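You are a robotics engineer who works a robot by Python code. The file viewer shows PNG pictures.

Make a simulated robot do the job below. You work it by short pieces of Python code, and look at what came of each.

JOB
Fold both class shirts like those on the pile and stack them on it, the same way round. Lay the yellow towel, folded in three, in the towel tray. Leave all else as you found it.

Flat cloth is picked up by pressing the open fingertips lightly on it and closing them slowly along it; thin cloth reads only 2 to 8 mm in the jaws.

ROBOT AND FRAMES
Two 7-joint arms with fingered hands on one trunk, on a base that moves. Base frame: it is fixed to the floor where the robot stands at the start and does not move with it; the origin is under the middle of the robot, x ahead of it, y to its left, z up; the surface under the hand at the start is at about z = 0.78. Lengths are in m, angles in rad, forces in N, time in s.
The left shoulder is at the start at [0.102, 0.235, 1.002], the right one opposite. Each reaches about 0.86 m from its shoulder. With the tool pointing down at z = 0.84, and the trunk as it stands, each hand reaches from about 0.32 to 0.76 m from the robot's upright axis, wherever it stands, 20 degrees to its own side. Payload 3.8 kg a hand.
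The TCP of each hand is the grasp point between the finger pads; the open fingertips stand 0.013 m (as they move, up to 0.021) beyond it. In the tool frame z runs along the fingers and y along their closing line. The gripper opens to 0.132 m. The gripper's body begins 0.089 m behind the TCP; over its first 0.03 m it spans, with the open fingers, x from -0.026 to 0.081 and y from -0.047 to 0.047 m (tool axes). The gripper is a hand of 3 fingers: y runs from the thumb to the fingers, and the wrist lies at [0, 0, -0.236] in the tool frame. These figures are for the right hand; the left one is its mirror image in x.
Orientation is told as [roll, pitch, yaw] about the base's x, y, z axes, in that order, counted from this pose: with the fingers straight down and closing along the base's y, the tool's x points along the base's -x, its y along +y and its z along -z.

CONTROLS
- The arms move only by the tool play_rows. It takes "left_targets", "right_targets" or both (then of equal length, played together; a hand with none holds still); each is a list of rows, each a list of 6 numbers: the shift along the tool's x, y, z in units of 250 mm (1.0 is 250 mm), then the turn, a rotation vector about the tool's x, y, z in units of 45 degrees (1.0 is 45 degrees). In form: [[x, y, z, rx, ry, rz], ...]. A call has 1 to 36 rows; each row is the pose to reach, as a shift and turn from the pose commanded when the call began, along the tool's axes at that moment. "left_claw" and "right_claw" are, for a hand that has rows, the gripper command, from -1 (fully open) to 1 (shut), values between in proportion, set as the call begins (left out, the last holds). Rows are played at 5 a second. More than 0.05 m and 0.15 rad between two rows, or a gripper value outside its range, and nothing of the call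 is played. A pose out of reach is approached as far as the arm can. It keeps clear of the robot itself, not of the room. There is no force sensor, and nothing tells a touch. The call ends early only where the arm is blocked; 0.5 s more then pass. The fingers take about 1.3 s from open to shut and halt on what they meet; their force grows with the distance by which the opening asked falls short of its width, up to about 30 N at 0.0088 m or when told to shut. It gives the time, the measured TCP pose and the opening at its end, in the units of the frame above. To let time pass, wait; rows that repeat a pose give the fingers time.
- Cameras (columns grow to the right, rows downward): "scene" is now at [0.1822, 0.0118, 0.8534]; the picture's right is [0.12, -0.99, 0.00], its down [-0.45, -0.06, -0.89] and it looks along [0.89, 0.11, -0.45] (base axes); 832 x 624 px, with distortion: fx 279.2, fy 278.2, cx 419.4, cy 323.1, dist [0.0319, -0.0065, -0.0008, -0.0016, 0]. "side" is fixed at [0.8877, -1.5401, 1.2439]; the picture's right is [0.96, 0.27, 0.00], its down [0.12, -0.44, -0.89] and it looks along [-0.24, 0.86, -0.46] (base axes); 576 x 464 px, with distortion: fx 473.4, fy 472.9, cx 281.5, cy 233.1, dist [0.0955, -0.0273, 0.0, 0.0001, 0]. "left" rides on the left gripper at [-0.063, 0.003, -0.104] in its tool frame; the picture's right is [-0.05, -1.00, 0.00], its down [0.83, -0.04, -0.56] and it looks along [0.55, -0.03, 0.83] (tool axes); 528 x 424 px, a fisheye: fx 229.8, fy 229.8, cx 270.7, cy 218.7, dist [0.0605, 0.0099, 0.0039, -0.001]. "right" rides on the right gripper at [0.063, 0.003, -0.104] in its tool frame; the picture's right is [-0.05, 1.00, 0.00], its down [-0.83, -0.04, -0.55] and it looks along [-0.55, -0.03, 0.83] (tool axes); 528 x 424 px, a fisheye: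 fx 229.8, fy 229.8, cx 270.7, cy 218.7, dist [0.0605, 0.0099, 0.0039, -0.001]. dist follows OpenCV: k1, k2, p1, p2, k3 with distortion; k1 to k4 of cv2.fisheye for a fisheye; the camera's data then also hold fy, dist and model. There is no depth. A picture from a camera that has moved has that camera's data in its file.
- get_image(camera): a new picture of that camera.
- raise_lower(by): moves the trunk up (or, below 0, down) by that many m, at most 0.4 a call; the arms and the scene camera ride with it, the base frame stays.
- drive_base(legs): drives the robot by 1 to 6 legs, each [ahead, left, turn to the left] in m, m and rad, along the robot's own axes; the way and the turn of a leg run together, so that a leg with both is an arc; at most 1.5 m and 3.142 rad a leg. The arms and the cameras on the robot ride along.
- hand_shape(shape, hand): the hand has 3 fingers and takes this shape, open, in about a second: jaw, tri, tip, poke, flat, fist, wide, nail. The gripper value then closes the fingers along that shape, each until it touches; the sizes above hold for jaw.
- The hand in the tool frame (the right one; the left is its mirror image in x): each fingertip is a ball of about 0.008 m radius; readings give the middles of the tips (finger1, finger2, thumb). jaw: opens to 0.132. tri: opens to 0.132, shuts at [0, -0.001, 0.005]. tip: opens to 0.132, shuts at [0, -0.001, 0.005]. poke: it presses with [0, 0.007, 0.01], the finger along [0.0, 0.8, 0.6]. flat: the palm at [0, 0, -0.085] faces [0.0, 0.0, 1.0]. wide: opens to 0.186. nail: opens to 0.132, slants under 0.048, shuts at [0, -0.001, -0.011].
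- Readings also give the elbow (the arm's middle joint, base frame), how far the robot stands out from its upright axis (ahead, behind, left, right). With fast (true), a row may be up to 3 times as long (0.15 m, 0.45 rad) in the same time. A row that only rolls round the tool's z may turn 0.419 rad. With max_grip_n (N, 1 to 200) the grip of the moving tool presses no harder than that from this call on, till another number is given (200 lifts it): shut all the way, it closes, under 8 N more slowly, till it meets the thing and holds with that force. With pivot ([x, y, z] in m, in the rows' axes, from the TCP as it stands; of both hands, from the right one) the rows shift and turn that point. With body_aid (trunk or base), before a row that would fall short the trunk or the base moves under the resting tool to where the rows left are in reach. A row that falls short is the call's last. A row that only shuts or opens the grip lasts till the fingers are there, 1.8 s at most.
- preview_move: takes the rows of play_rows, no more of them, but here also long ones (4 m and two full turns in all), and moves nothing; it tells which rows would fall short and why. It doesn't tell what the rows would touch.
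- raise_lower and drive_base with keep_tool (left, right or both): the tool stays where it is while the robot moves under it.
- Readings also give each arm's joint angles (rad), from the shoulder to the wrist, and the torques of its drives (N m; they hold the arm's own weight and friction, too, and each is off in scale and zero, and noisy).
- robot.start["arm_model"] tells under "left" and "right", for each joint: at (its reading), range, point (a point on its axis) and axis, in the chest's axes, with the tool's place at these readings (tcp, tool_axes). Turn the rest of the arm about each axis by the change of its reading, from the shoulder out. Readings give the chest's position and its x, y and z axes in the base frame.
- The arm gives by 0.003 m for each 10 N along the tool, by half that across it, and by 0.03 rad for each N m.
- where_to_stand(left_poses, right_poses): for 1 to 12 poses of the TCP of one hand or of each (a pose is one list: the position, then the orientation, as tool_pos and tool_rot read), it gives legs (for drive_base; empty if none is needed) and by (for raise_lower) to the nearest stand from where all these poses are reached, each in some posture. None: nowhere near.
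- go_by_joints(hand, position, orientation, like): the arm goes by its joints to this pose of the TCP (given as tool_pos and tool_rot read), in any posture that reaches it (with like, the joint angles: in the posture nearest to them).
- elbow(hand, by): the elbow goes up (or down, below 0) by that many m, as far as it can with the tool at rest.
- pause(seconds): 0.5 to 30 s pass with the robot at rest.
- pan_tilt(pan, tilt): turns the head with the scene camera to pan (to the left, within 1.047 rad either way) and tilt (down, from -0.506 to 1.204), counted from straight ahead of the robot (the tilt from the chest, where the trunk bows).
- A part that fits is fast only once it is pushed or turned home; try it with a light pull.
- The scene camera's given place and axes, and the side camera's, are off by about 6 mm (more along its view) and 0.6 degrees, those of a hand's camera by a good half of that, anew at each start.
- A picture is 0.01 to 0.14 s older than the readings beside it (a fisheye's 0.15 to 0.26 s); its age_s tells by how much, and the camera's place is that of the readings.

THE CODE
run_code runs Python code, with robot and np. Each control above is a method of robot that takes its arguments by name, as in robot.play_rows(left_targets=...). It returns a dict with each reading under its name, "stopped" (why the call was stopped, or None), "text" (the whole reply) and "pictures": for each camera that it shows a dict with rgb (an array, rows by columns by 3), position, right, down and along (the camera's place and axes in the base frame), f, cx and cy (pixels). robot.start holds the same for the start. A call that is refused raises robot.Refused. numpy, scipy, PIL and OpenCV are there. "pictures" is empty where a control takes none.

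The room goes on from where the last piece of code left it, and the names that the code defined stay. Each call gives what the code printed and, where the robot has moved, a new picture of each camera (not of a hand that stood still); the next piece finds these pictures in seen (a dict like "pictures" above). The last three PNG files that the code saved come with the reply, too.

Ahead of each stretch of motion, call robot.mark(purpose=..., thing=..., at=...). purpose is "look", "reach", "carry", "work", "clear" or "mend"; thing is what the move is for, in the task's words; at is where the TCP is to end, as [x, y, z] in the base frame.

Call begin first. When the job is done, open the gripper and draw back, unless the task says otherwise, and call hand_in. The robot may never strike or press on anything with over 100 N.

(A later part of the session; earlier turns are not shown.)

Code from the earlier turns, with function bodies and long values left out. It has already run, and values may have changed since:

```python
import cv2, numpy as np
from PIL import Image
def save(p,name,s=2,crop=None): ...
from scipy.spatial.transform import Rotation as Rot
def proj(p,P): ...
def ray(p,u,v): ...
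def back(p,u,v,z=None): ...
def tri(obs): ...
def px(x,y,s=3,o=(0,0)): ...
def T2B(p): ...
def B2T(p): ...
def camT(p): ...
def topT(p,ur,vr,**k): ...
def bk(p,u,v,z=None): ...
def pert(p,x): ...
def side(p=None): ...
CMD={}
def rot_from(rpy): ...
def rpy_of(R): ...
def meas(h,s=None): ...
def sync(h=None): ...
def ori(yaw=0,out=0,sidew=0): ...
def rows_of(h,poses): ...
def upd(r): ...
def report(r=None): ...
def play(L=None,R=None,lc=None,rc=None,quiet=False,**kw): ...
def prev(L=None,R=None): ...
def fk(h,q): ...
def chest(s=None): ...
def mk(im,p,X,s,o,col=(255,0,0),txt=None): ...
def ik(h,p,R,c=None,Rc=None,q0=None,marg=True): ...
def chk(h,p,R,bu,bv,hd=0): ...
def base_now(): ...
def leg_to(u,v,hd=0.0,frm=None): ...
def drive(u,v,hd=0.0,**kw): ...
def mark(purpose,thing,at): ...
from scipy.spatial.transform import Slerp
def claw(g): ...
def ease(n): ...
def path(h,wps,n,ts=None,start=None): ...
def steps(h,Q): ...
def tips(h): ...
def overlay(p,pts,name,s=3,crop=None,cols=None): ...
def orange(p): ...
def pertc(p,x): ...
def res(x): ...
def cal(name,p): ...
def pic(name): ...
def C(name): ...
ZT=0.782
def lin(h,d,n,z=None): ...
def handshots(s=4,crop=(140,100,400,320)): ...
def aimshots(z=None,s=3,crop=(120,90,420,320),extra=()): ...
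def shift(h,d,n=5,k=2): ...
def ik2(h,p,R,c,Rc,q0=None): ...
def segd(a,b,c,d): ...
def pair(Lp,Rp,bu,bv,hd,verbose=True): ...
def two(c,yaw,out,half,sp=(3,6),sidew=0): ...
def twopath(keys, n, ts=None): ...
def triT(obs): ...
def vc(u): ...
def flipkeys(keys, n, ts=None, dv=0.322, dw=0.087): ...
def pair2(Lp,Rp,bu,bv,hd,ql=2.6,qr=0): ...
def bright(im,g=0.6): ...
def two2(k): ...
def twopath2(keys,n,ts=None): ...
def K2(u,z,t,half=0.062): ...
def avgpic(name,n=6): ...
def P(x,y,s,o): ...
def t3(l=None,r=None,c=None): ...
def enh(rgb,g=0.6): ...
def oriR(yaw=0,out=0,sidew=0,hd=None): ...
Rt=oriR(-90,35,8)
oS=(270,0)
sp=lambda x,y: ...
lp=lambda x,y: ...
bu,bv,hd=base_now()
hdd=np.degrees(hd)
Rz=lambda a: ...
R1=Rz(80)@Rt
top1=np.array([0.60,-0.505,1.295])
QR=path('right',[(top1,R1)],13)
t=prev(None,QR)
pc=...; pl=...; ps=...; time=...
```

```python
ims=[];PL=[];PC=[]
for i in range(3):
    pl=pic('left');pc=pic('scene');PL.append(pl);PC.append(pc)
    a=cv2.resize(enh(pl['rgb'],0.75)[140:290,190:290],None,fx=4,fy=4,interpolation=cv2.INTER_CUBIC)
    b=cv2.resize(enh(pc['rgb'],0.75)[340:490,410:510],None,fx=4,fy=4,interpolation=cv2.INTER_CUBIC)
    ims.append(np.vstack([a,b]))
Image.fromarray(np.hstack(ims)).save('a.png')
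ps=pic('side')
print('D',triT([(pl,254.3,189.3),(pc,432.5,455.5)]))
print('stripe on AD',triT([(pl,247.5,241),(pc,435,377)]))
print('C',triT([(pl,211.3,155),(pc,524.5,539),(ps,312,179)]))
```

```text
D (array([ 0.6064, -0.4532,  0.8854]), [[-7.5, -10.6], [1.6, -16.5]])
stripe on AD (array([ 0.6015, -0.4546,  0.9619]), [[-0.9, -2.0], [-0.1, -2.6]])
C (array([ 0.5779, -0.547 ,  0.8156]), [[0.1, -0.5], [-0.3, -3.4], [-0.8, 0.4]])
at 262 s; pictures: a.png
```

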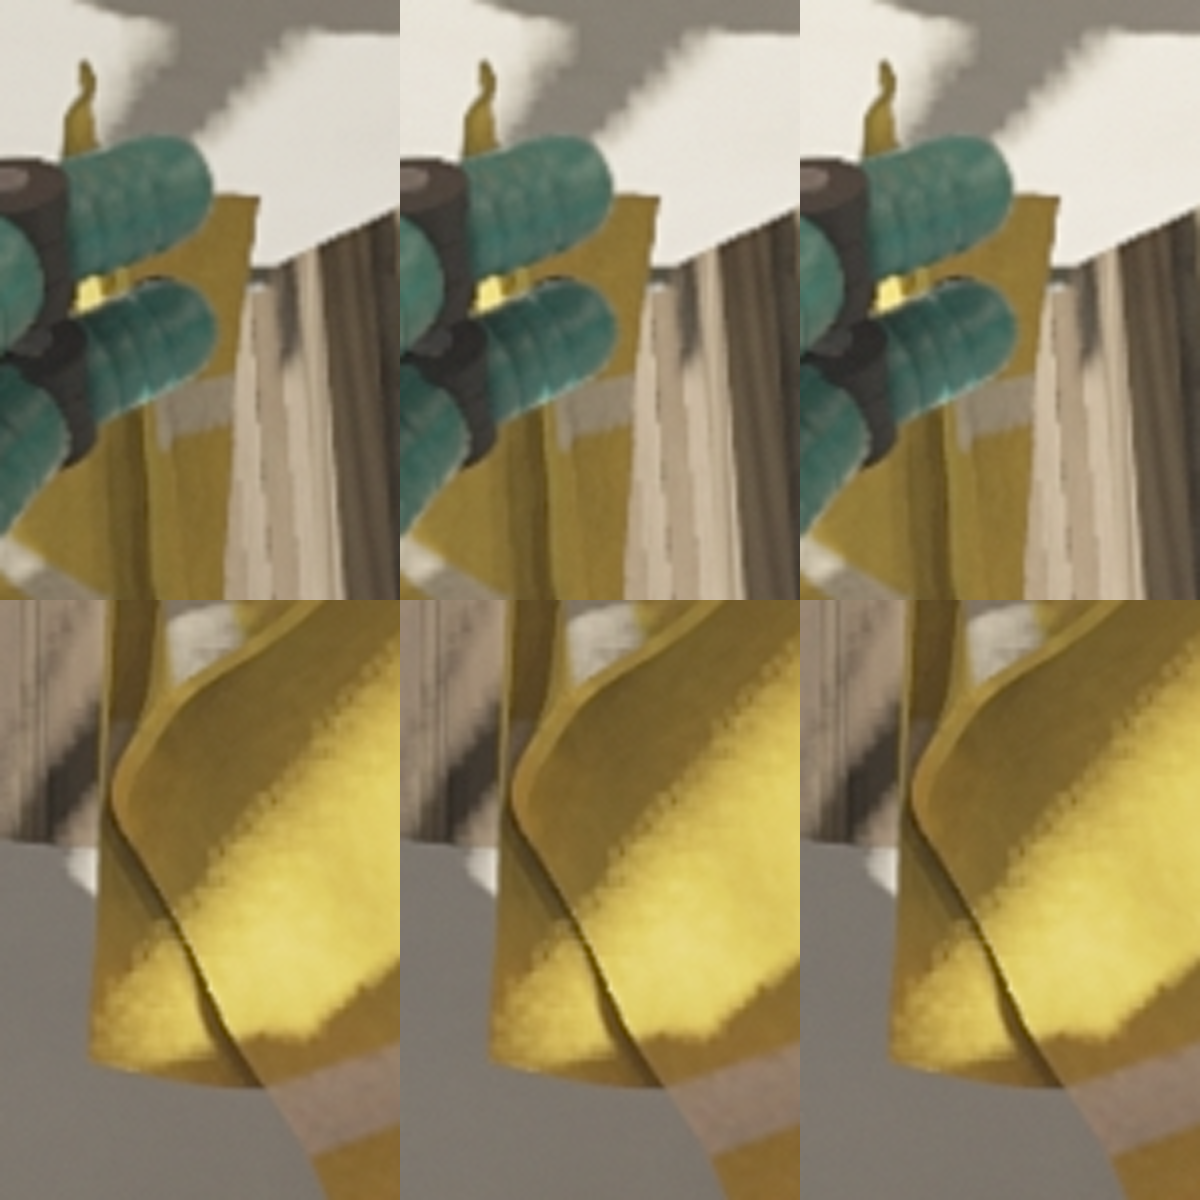

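```python
def ray(p,u,v):
    o=B2T(np.array(p['position'],float)); X=bk(p,u,v,0.779) if True else None
    return o,X
def raydir(p,u,v):
    o=B2T(np.array(p['position'],float))
    for z in (o[2]-0.1,o[2]+0.1):
        X=bk(p,u,v,z); q=proj(p,T2B(o+(X-o)*0.1/np.linalg.norm(X-o)))
        d=(X-o)/np.linalg.norm(X-o)
        if (T2B(o+d)-T2B(o))@np.array(p['along'])>0: return o,d
o,d=raydir(pl,254.3,189.3)
for vv in (-0.44,-0.45,-0.46,-0.47,-0.48):
    X=o+d*(vv-o[1])/d[1];print('left ray',X.round(4),np.round(proj(pc,T2B(X)),1),np.round(proj(ps,T2B(X)),1))
o,d=raydir(pc,432.5,455.5)
for uu in (0.56,0.57,0.58,0.59,0.60,0.61):
    X=o+d*(uu-o[0])/d[0];print('scene ray',X.round(4),np.round(proj(pl,T2B(X)),1))
o,d=raydir(pc,474,461)
for uu in (0.57,0.58,0.59,0.60,0.61):
    X=o+d*(uu-o[0])/d[0];print('scene ray2',X.round(4),np.round(proj(pl,T2B(X)),1))
print([ (np.round(proj(pc,T2B(X)),1)) for X in tips('left')])
save(enh(pc['rgb'],0.75),'a.png',8,(230,350,330,430))
pr=pic('right');save(enh(pr['rgb'],0.75),'b.png',6,(100,60,300,220))
```

```text
Traceback (most recent call last):
  File "code5", line 12, in bk
    def bk(p,u,v,z=None): return B2T(back(p,u,v,z))
                                     ~~~~^^^^^^^^^
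  File "code2", line 33, in back
    r=ray(p,u,v); return p['position']+r*(z-p['position'][2])/r[2]
  File "code101", line 2, in ray
    o=B2T(np.array(p['position'],float)); X=bk(p,u,v,0.779) if True else None
                                            ~~^^^^^^^^^^^^^
  File "code5", line 12, in bk
    def bk(p,u,v,z=None): return B2T(back(p,u,v,z))
                                     ~~~~^^^^^^^^^
RecursionError: maximum recursion depth exceeded
at 262 s; pictures: none, as the robot has not moved
```

```python
import linecache
src=''.join(linecache.getlines('code2'))
i0=src.index('def ray');i1=src.index('ZT=0.78');exec(src[i0:i1],globals())
i0=src.index('def top(');i1=src.index("P0=st[");exec(src[i0:i1],globals())
import re
defs={}
for i in range(1,104):
    s_=''.join(linecache.getlines('code%d'%i))
    for m_ in re.finditer(r'^def (\w+)',s_,re.M): defs.setdefault(m_.group(1),[]).append(i)
print({k:v for k,v in defs.items() if not callable(globals().get(k)) or max(v)>88},ZT)
def raydir(p,u,v):
    o=B2T(np.array(p['position'],float)); return o,B2T(p['position']+ray(p,u,v))-o
o,d=raydir(pl,254.3,189.3)
for vv in (-0.44,-0.45,-0.46,-0.47,-0.48):
    X=o+d*(vv-o[1])/d[1];print('left ray',X.round(4),np.round(proj(pc,T2B(X)),1),np.round(proj(ps,T2B(X)),1))
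o,d=raydir(pc,432.5,455.5)
for uu in (0.56,0.57,0.58,0.59,0.60,0.61):
    X=o+d*(uu-o[0])/d[0];print('scene ray',X.round(4),np.round(proj(pl,T2B(X)),1))
o,d=raydir(pc,474,461)
for uu in (0.57,0.58,0.59,0.60,0.61):
    X=o+d*(uu-o[0])/d[0];print('scene ray2',X.round(4),np.round(proj(pl,T2B(X)),1))
im=cv2.resize(enh(pc['rgb'],0.75)[350:430,230:330],None,fx=8,fy=8,interpolation=cv2.INTER_CUBIC)
for X in tips('left'): mk(im,pc,X,8,(230,350))
Image.fromarray(im).save('a.png')
pr=pic('right');save(enh(pr['rgb'],0.75),'b.png',6,(100,60,300,220))
```

```text
{'ray': [2, 101], 'oriR': [95], 'raydir': [101, 103]} 0.782
left ray [ 0.6107 -0.44    0.9026] [423.5 421.2] [327.4 133.9]
left ray [ 0.6145 -0.45    0.9001] [432.7 422.7] [328.7 136. ]
left ray [ 0.6183 -0.46    0.8975] [441.9 424.2] [330.  138.1]
left ray [ 0.622 -0.47   0.895] [451.  425.7] [331.4 140.2]
left ray [ 0.6258 -0.48    0.8925] [460.  427.2] [332.7 142.4]
scene ray [ 0.56   -0.4602  0.8964] [210.1 187.9]
scene ray [ 0.57   -0.4583  0.8897] [218.1 182.4]
scene ray [ 0.58   -0.4564  0.883 ] [226. 177.]
scene ray [ 0.59   -0.4545  0.8763] [233.9 171.7]
scene ray [ 0.6    -0.4526  0.8696] [241.6 166.6]
scene ray [ 0.61   -0.4507  0.8629] [249.1 161.7]
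scene ray2 [ 0.57   -0.4984  0.8902] [212.7 190.4]
scene ray2 [ 0.58   -0.4981  0.8835] [219.5 185.9]
scene ray2 [ 0.59   -0.4977  0.8769] [226.2 181.4]
scene ray2 [ 0.6    -0.4974  0.8702] [232.8 177.1]
scene ray2 [ 0.61   -0.4971  0.8635] [239.2 173. ]
at 262 s; pictures: a.png, b.png
```

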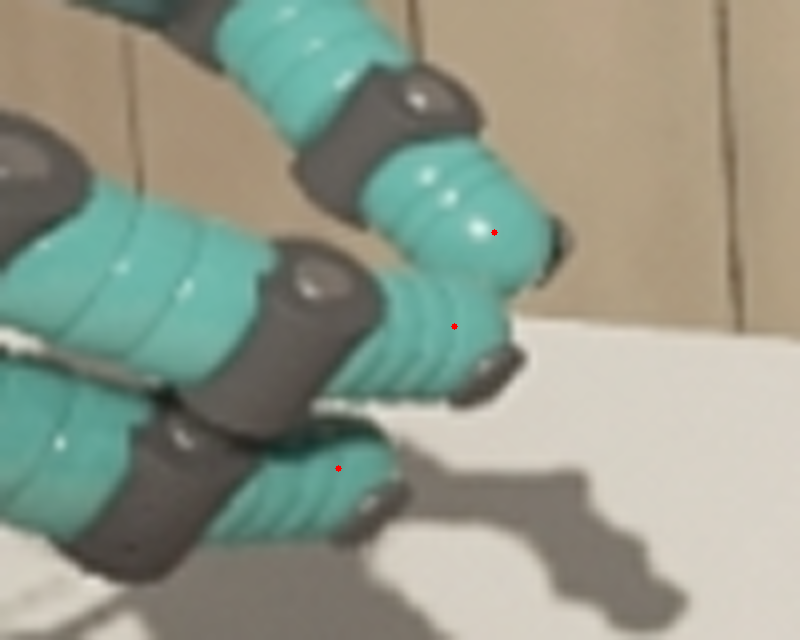

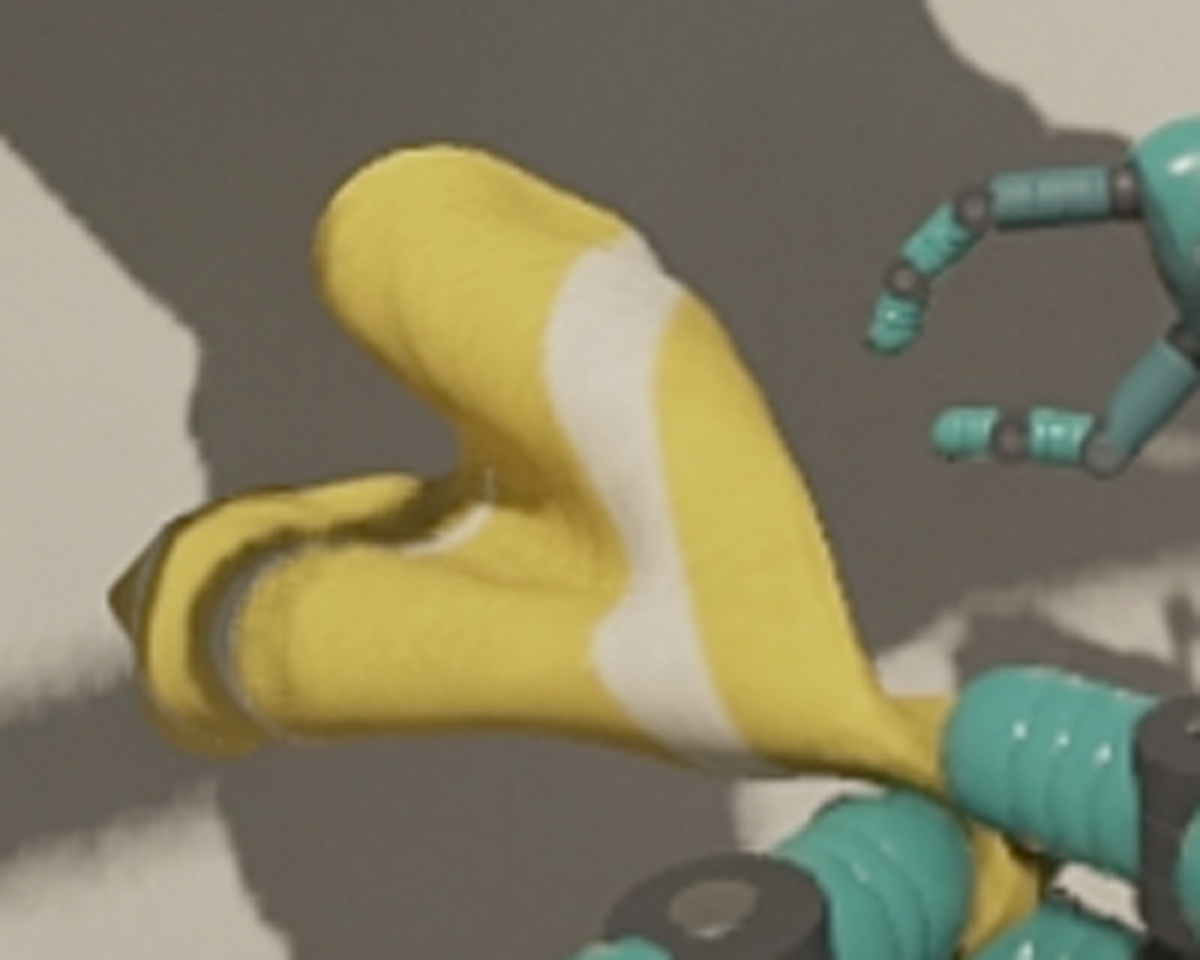

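```python
top2=np.array([0.595,-0.505,1.35])
RL=Rz(10)@ori(90,0,-86); pL=np.array([0.567,-0.385,0.935])
QL=path('left',[(pL,RL)],8);QR=path('right',[(top2,R1)],8)
t=prev(QL,QR);print(steps('left',QL),t[:300])
if t.startswith('every'):
    mark('reach','yellow towel',pL)
    r=play(QL,QR,claw(0.055),None)
    time.sleep(1.0)
    pl=pic('left');pc=pic('scene');ps=pic('side')
    save(enh(pl['rgb'],0.7)[::-1,::-1].copy(),'a.png',2.5);save(enh(pc['rgb'],0.75),'b.png',3,(330,150,600,530))
```

```text
(np.float64(0.0147), 0.11) every row is in reach
left fingertips at the last pose, as now bent (base frame): [[0.603, -0.3, 0.925], [0.603, -0.301, 0.949], [0.645, -0.284, 0.937]]
right fingertips at the last pose, as now bent (base frame): [[0.655, -0.4, 1.351], [0.679, -0.395, 1.347], [0.669, -0.41, 1.343]]
left uvz [ 0.5668 -0.3861  0.9376] err mm [-0.2 -1.1  2.6] angerr 0.007 gap 0.0555 q [ 0.78  0.78 -0.53  1.51 -0.75  1.09  0.08]
right uvz [ 0.5947 -0.506   1.3508] err mm [-0.3 -1.   0.8] angerr 0.005 gap 0.0002 q [ 2.17  0.89 -0.81  1.08  2.13 -1.85 -0.28]
t 263.8 stopped None
at 265 s; pictures: scene, right, left, side, a.png, b.png
```

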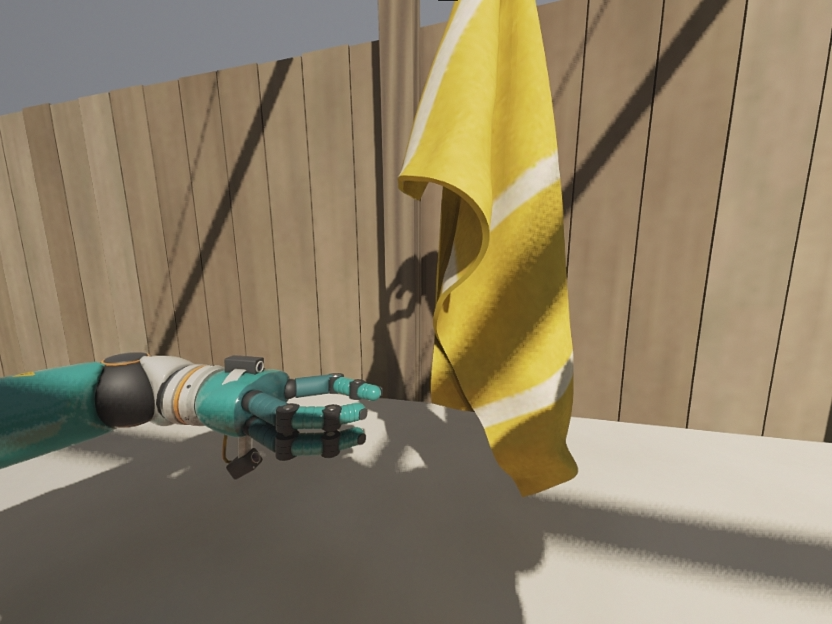

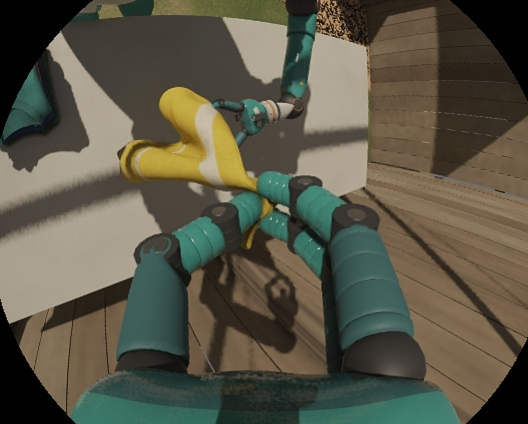

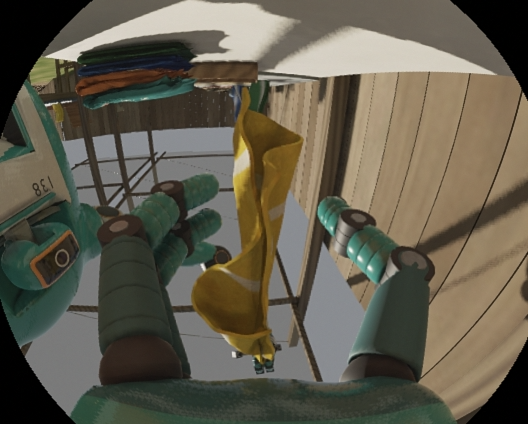

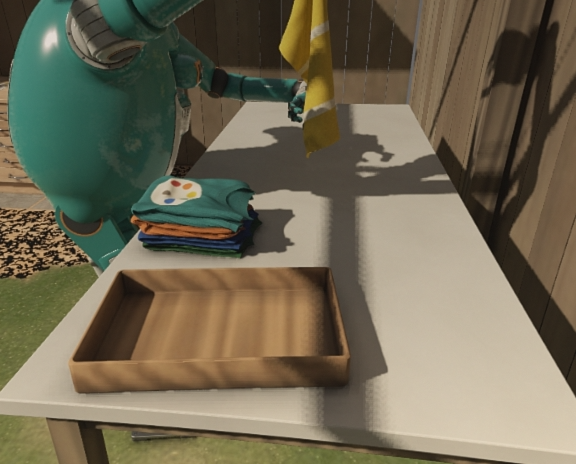

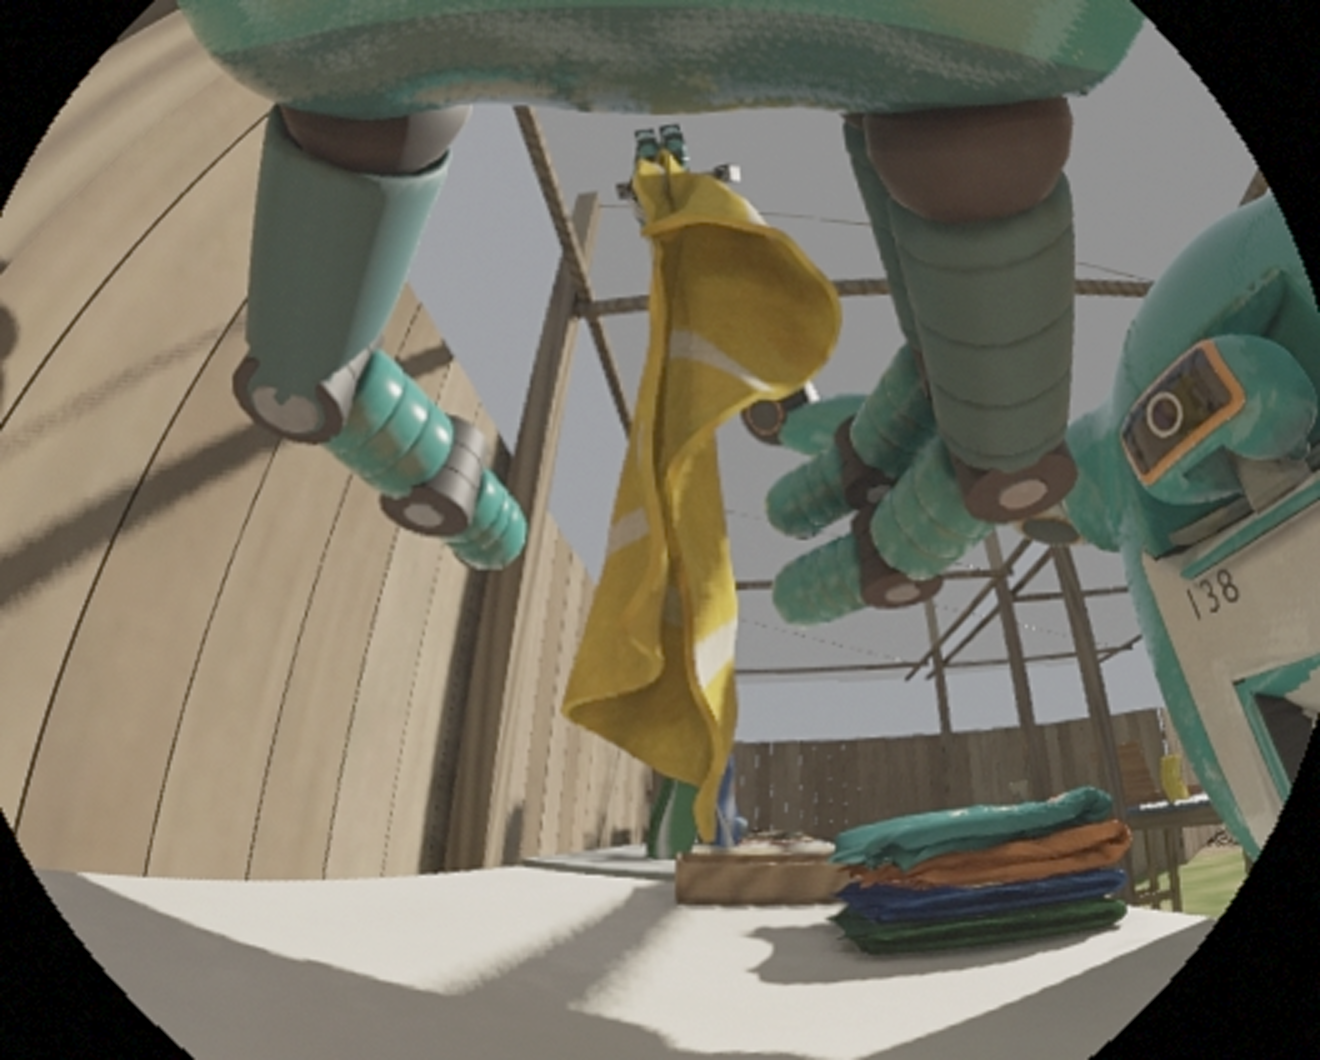

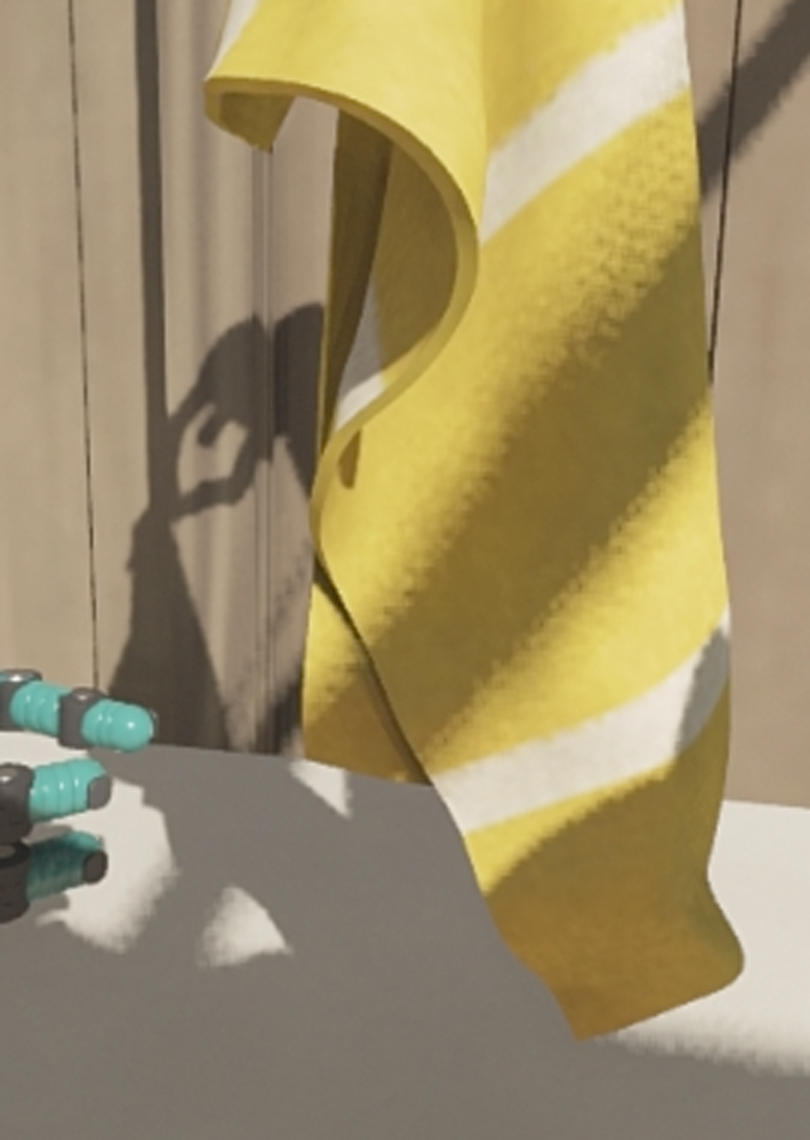

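```python
pl=pic('left');pc=pic('scene')
save(enh(pl['rgb'],0.7),'a.png',9,(225,100,320,240));save(enh(pc['rgb'],0.7),'b.png',9,(415,300,500,425))
def fl(x,y): return (527-((x+0.5)/2.5-0.5),423-((y+0.5)/2.5-0.5))
print(fl(662,657))
print('D',triT([(pl,*fl(662,660)),(pc,431,402.7)]))
print('B',triT([(pl,*fl(648,232)),(pc,419,199)]))
for xy in ((434.5,320),(436,334),(446,354),(455,372),(462,392),(473,411)):
    o,d=raydir(pc,*xy);X=o+d*(0.572-o[0])/d[0];print(xy,X.round(4),np.round(proj(pl,T2B(X)),1))
```

```text
(262.5, 160.5)
D (array([ 0.5762, -0.4571,  0.9361]), [[3.0, 7.9], [1.6, 7.2]])
B (array([ 0.5853, -0.4399,  1.1389]), [[0.4, -1.8], [-2.1, -1.5]])
(434.5, 320) [ 0.572  -0.4594  1.0264] [257.5 252.4]
(436, 334) [ 0.572  -0.4609  1.0133] [257.5 241.2]
(446, 354) [ 0.572  -0.4704  0.9946] [256.6 220.2]
(455, 372) [ 0.572  -0.4791  0.9778] [255.8 201.2]
(462, 392) [ 0.572  -0.4859  0.9589] [255.4 180.7]
(473, 411) [ 0.572  -0.4964  0.9413] [254.5 160.4]
at 265 s; pictures: a.png, b.png
```

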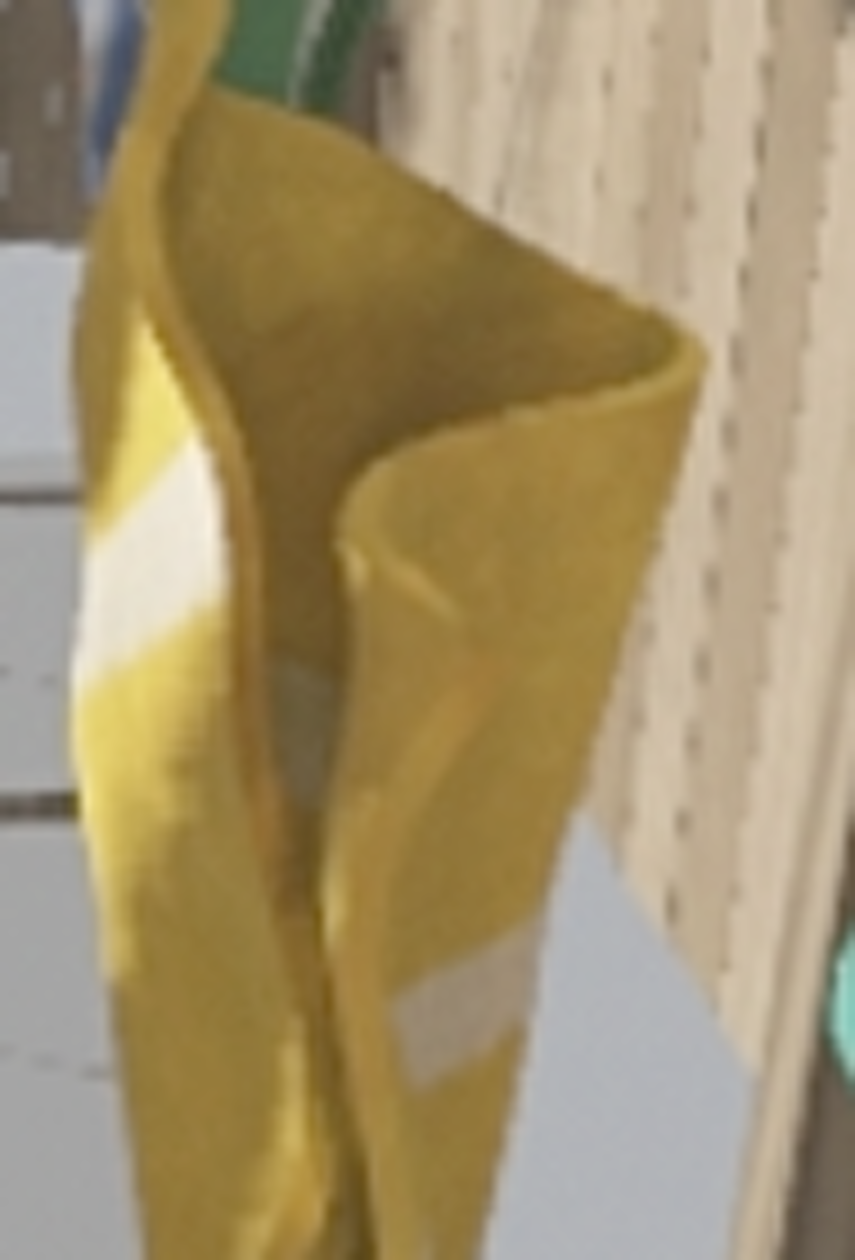

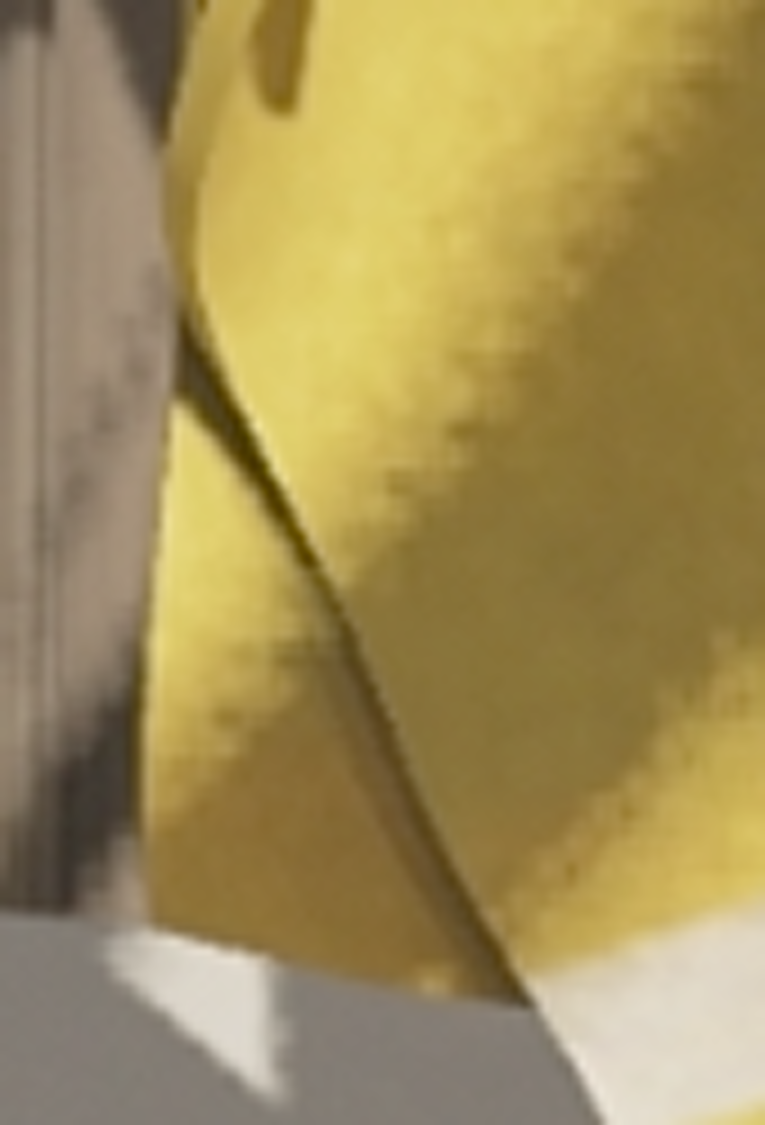

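```python
oa=(225,100);ob=(415,300)
D,er=triT([(pl,*P(492,665,9,oa)),(pc,*P(152,925,9,ob))]);print('D',D,er)
print('bulge',triT([(pl,*P(345,535,9,oa)),(pc,*P(440,992,9,ob))]))
print('hem mid',triT([(pl,*P(425,600,9,oa)),(pc,*P(270,960,9,ob))]))
for xy in ((400,830),(365,930),(385,1040)):
    o,d=raydir(pl,*P(*xy,9,oa))
    # intersect with scene silhouette plane
    o2,d1=raydir(pc,*P(143,800,9,ob));_,d2=raydir(pc,*P(178,350,9,ob));nn=np.cross(d1,d2)
    X=o+d*((o2-o)@nn)/(d@nn);print('long edge',X.round(4))
print(tips('left'),CMD['left'][1].round(2))
```

```text
D [ 0.5871 -0.4536  0.9397] [[-0.3, -0.9], [-0.2, -0.7]]
bulge (array([ 0.579 , -0.4871,  0.9378]), [[0.2, 0.4], [0.1, 0.5]])
hem mid (array([ 0.5836, -0.4678,  0.9382]), [[-0.2, -0.4], [-0.1, -0.4]])
long edge [ 0.5798 -0.4542  0.9572]
long edge [ 0.577  -0.4555  0.9684]
long edge [ 0.5797 -0.456   0.9812]
[[ 0.53319068 -0.39703447  0.92630524]
 [ 0.53326852 -0.39790822  0.94939659]
 [ 0.60425961 -0.38367793  0.93759599]] [[ 0.01 -0.98  0.17]
 [-0.07 -0.17 -0.98]
 [ 1.   -0.   -0.07]]
at 265 s; pictures: none, as the robot has not moved
```

```python
RL=Rz(3)@ori(90,0,-88); gD=np.array([0.5795,-0.4665,0.955])
QL=path('left',[([0.576,-0.43,0.950],RL),(gD,RL)],6)
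t=prev(QL,None);print(steps('left',QL),t[:100])
mark('reach','yellow towel',gD)
r=play(QL,None,claw(0.036),None)
print(tips('left'))
pl=pic('left');pc=pic('scene')
save(enh(pl['rgb'],0.7),'a.png',4,(140,80,400,300));save(enh(pc['rgb'],0.7),'b.png',6,(370,300,530,450))
```

```text
(np.float64(0.0182), 0.048) every row is in reach
left fingertips at the last pose, as now bent (base frame): [[0.614, -0.379, 0
left uvz [ 0.5805 -0.4679  0.9563] err mm [ 1.  -1.4  1.3] angerr 0.005 gap 0.0361 q [ 0.93  0.64 -0.63  1.44 -0.78  1.09  0.12]
right uvz [ 0.5948 -0.5062  1.3507] err mm [-0.2 -1.2  0.7] angerr 0.006 gap 0.0002 q [ 2.17  0.9  -0.81  1.08  2.13 -1.85 -0.28]
t 266.4 stopped None
[[ 0.55467818 -0.47440829  0.94411921]
 [ 0.55514412 -0.47499391  0.96761453]
 [ 0.60578181 -0.46997189  0.9562385 ]]
at 267 s; pictures: scene, left, side, a.png, b.png
```

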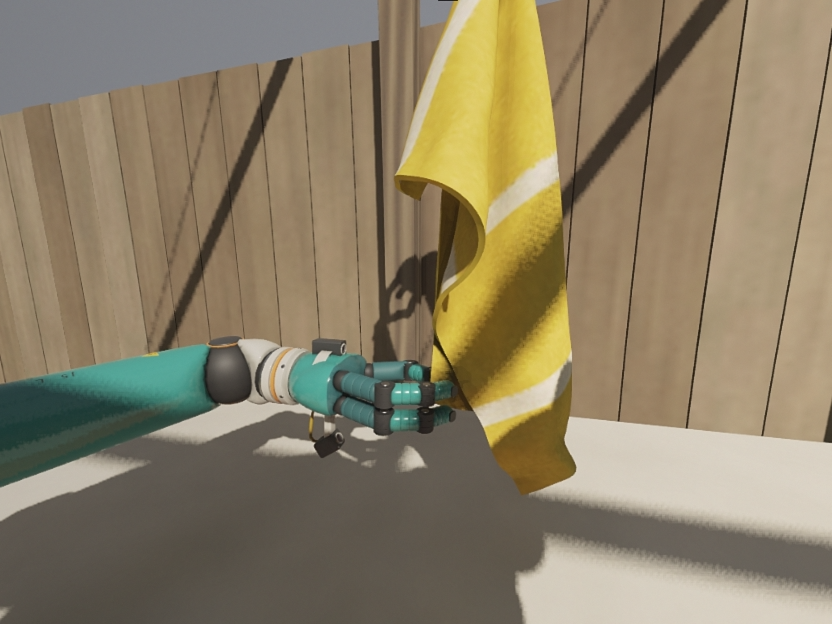

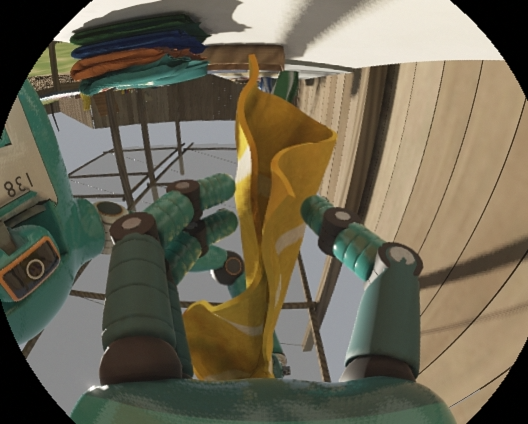

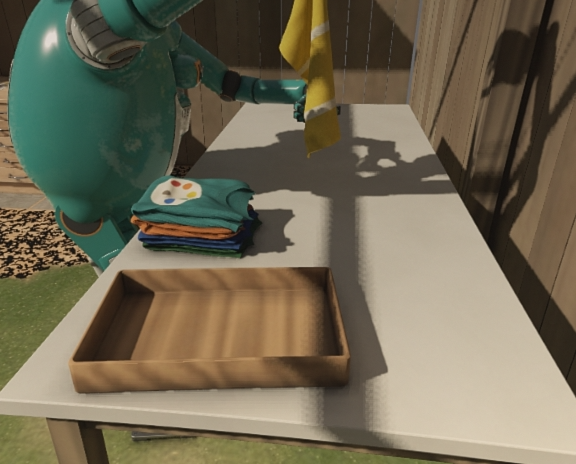

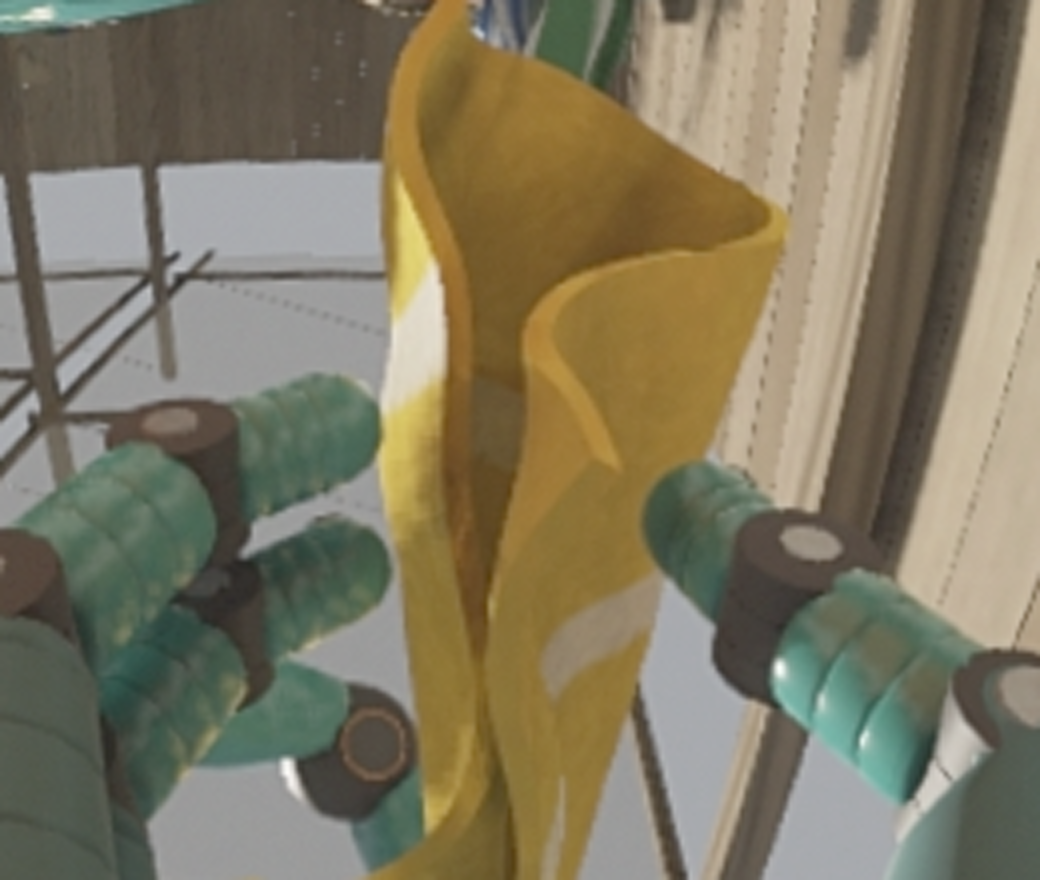

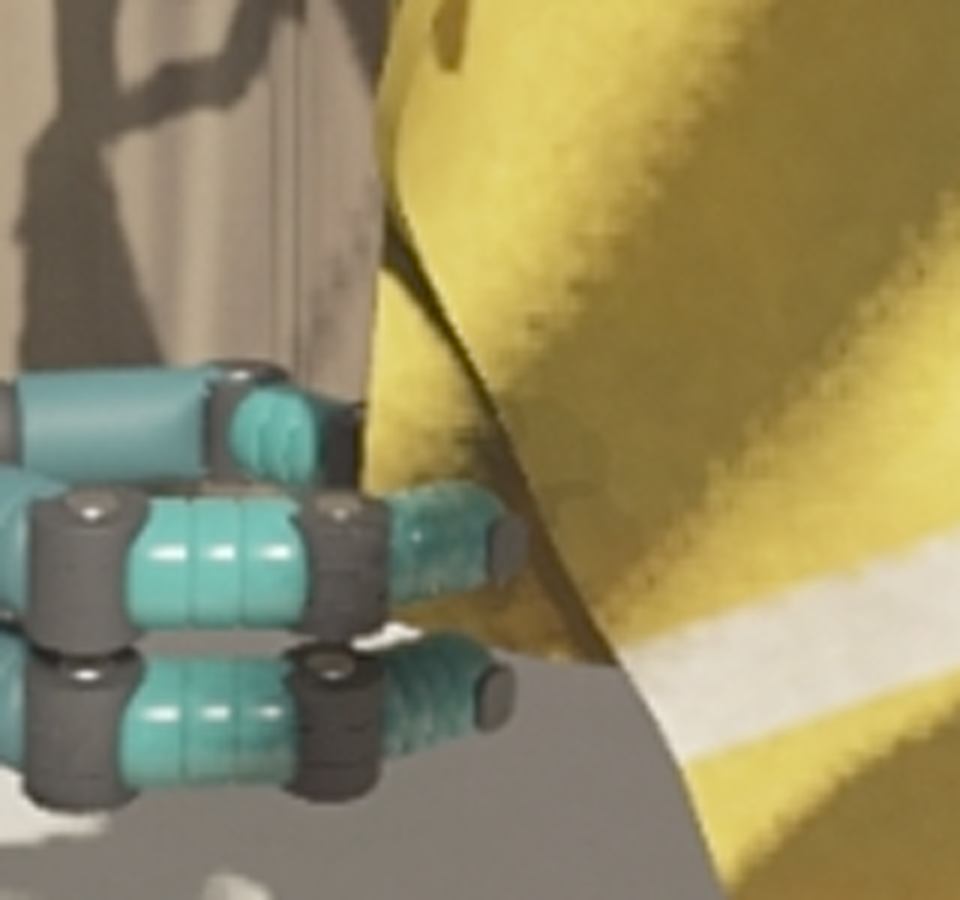

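```python
r=play([(gD+[0,0.001,0],RL)]*2,None,1,None,max_grip_n=20,quiet=True)
r=play([CMD['left']]*1,None,1,None)
print(tips('left'))
pl=pic('left');pc=pic('scene')
a=cv2.resize(enh(pl['rgb'],0.7)[110:270,190:350],None,fx=5,fy=5,interpolation=cv2.INTER_CUBIC)
b=cv2.resize(enh(pc['rgb'],0.7)[300:460,370:530],None,fx=5,fy=5,interpolation=cv2.INTER_CUBIC)
Image.fromarray(np.hstack([a,b])).save('a.png')
bu,bv,hd=base_now();hdd=np.degrees(hd)
def RF(a,l,z): return np.array([bu,bv,0])+Rz(hdd)@np.array([a,l,z])
LA=0.385
Lend=(RF(0.66,LA/2,1.13),oriR(90,27,-5));Rend=(RF(0.66,-LA/2,1.13),oriR(90,27,28))
cm=RF(0.56,0.0,1.15);dm=Rz(hdd)@np.array([0,np.sin(0.8),-np.cos(0.8)])*0.185
mid=lambda Ra,Rb:Slerp([0,1],Rot.from_matrix(np.array([Ra,Rb])))(0.5).as_matrix()
QL=path('left',[(cm+dm,mid(CMD['left'][1],Lend[1])),Lend],18,[0.5,1]);QR=path('right',[(cm-dm,mid(CMD['right'][1],Rend[1])),Rend],18,[0.5,1])
print(np.round([np.linalg.norm(a[0]-b[0]) for a,b in zip(QL,QR)],3),steps('left',QL),steps('right',QR))
print(prev(QL,QR)[:300])
```

```text
left uvz [ 0.5805 -0.4643  0.958 ] err mm [1.  1.2 3. ] angerr 0.002 gap 0.0 q [ 0.93  0.64 -0.62  1.44 -0.78  1.09  0.12]
right uvz [ 0.5948 -0.5063  1.3507] err mm [-0.2 -1.3  0.7] angerr 0.006 gap 0.0002 q [ 2.17  0.9  -0.81  1.08  2.13 -1.85 -0.28]
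t 269.2 stopped None
[[ 0.57658442 -0.46874638  0.94583407]
 [ 0.57571484 -0.47231809  0.96942362]
 [ 0.58850837 -0.46944537  0.95812393]]
[0.395 0.392 0.388 0.384 0.38  0.377 0.374 0.372 0.37  0.368 0.367 0.366
 0.367 0.37  0.373 0.378 0.382 0.385] (np.float64(0.0255), 0.115) (np.float64(0.025), 0.137)
every row is in reach
left fingertips at the last pose, as now bent (base frame): [[0.731, -0.084, 1.125], [0.74, -0.106, 1.125], [0.745, -0.09, 1.131]]
right fingertips at the last pose, as now bent (base frame): [[0.886, -0.459, 1.119], [0.879, -0.439, 1.13], [0.894, -0.448, 1.132]]
at 270 s; pictures: scene, left, side, a.png
```

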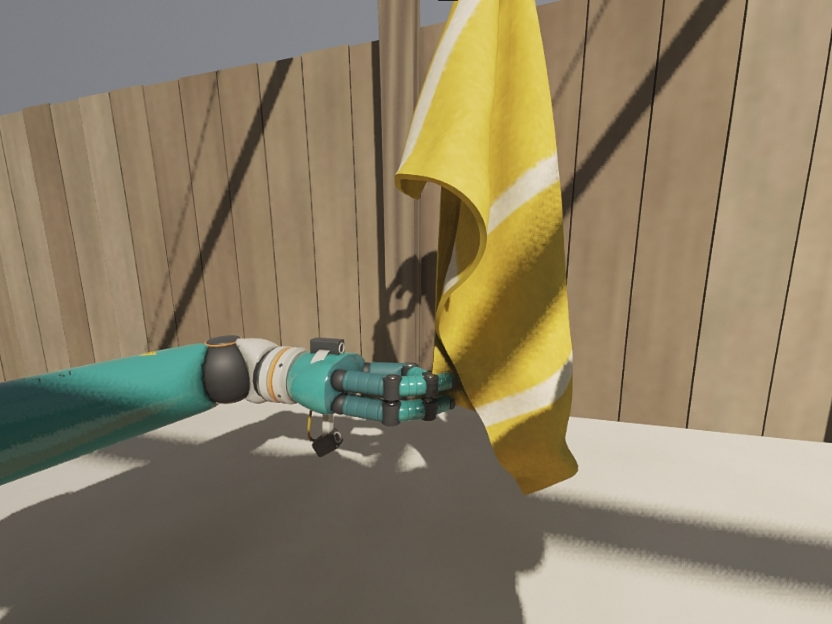

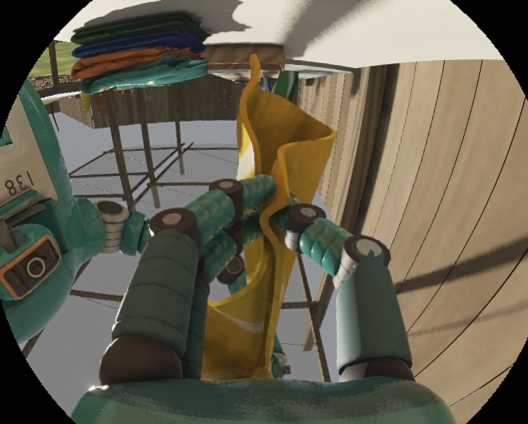

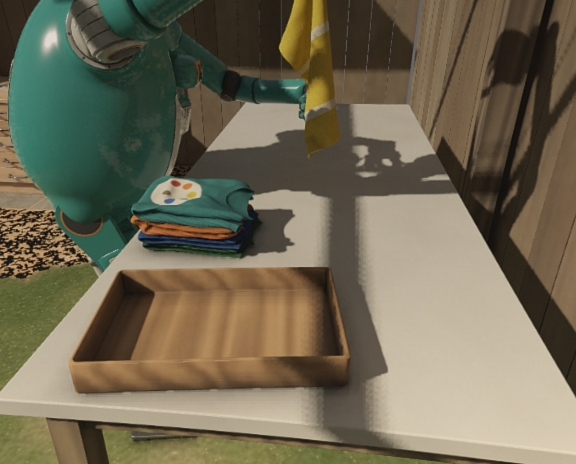

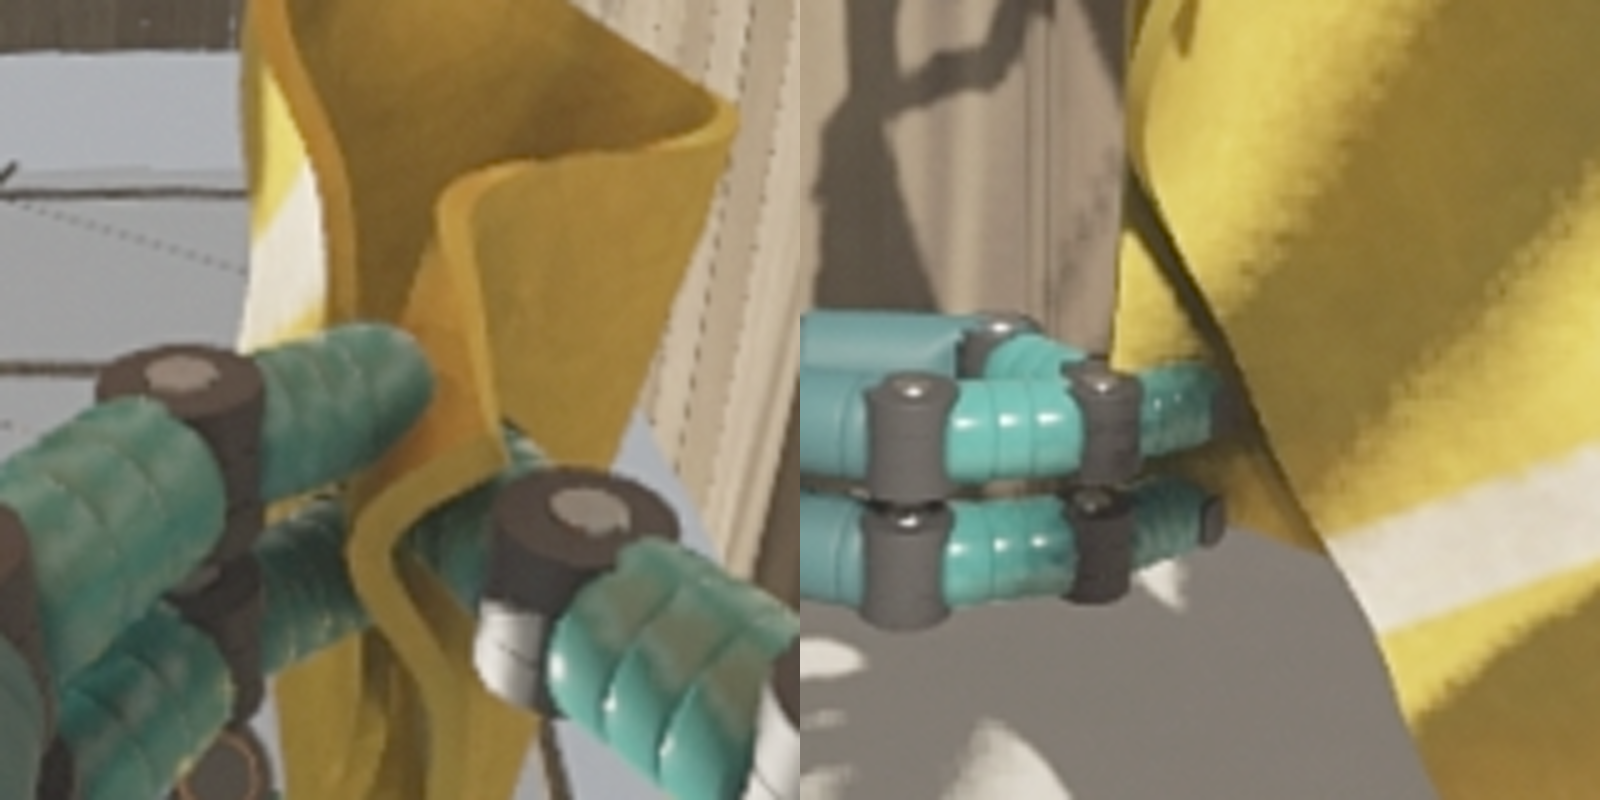

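```python
LA=0.376
Lend=(RF(0.66,LA/2,1.13),oriR(90,27,-5));Rend=(RF(0.66,-LA/2,1.13),oriR(90,27,28))
dm=Rz(hdd)@np.array([0,np.sin(0.8),-np.cos(0.8)])*0.181
QL=path('left',[(cm+dm,mid(CMD['left'][1],Lend[1])),Lend],19,[0.5,1]);QR=path('right',[(cm-dm,mid(CMD['right'][1],Rend[1])),Rend],19,[0.5,1])
mark('work','yellow towel',Rend[0])
r=play(QL,QR)
time.sleep(0.8)
pc=pic('scene');save(enh(pc['rgb'],0.8),'a.png',2.5,(220,130,660,480));handshots(3)
```

```text
left uvz [ 0.7146 -0.214   1.1309] err mm [2.  2.4 0.9] angerr 0.005 gap 0.0 q [ 1.86  0.99 -1.05  1.32 -1.72  1.51  0.77]
right uvz [ 0.7993 -0.5836  1.1301] err mm [-0.7 -1.4  0.1] angerr 0.001 gap 0.0002 q [ 1.63  1.06 -0.78  1.35  1.58 -1.35 -2.37]
t 274.3 stopped None
at 277 s; pictures: scene, right, left, side, a.png, hands.png
```

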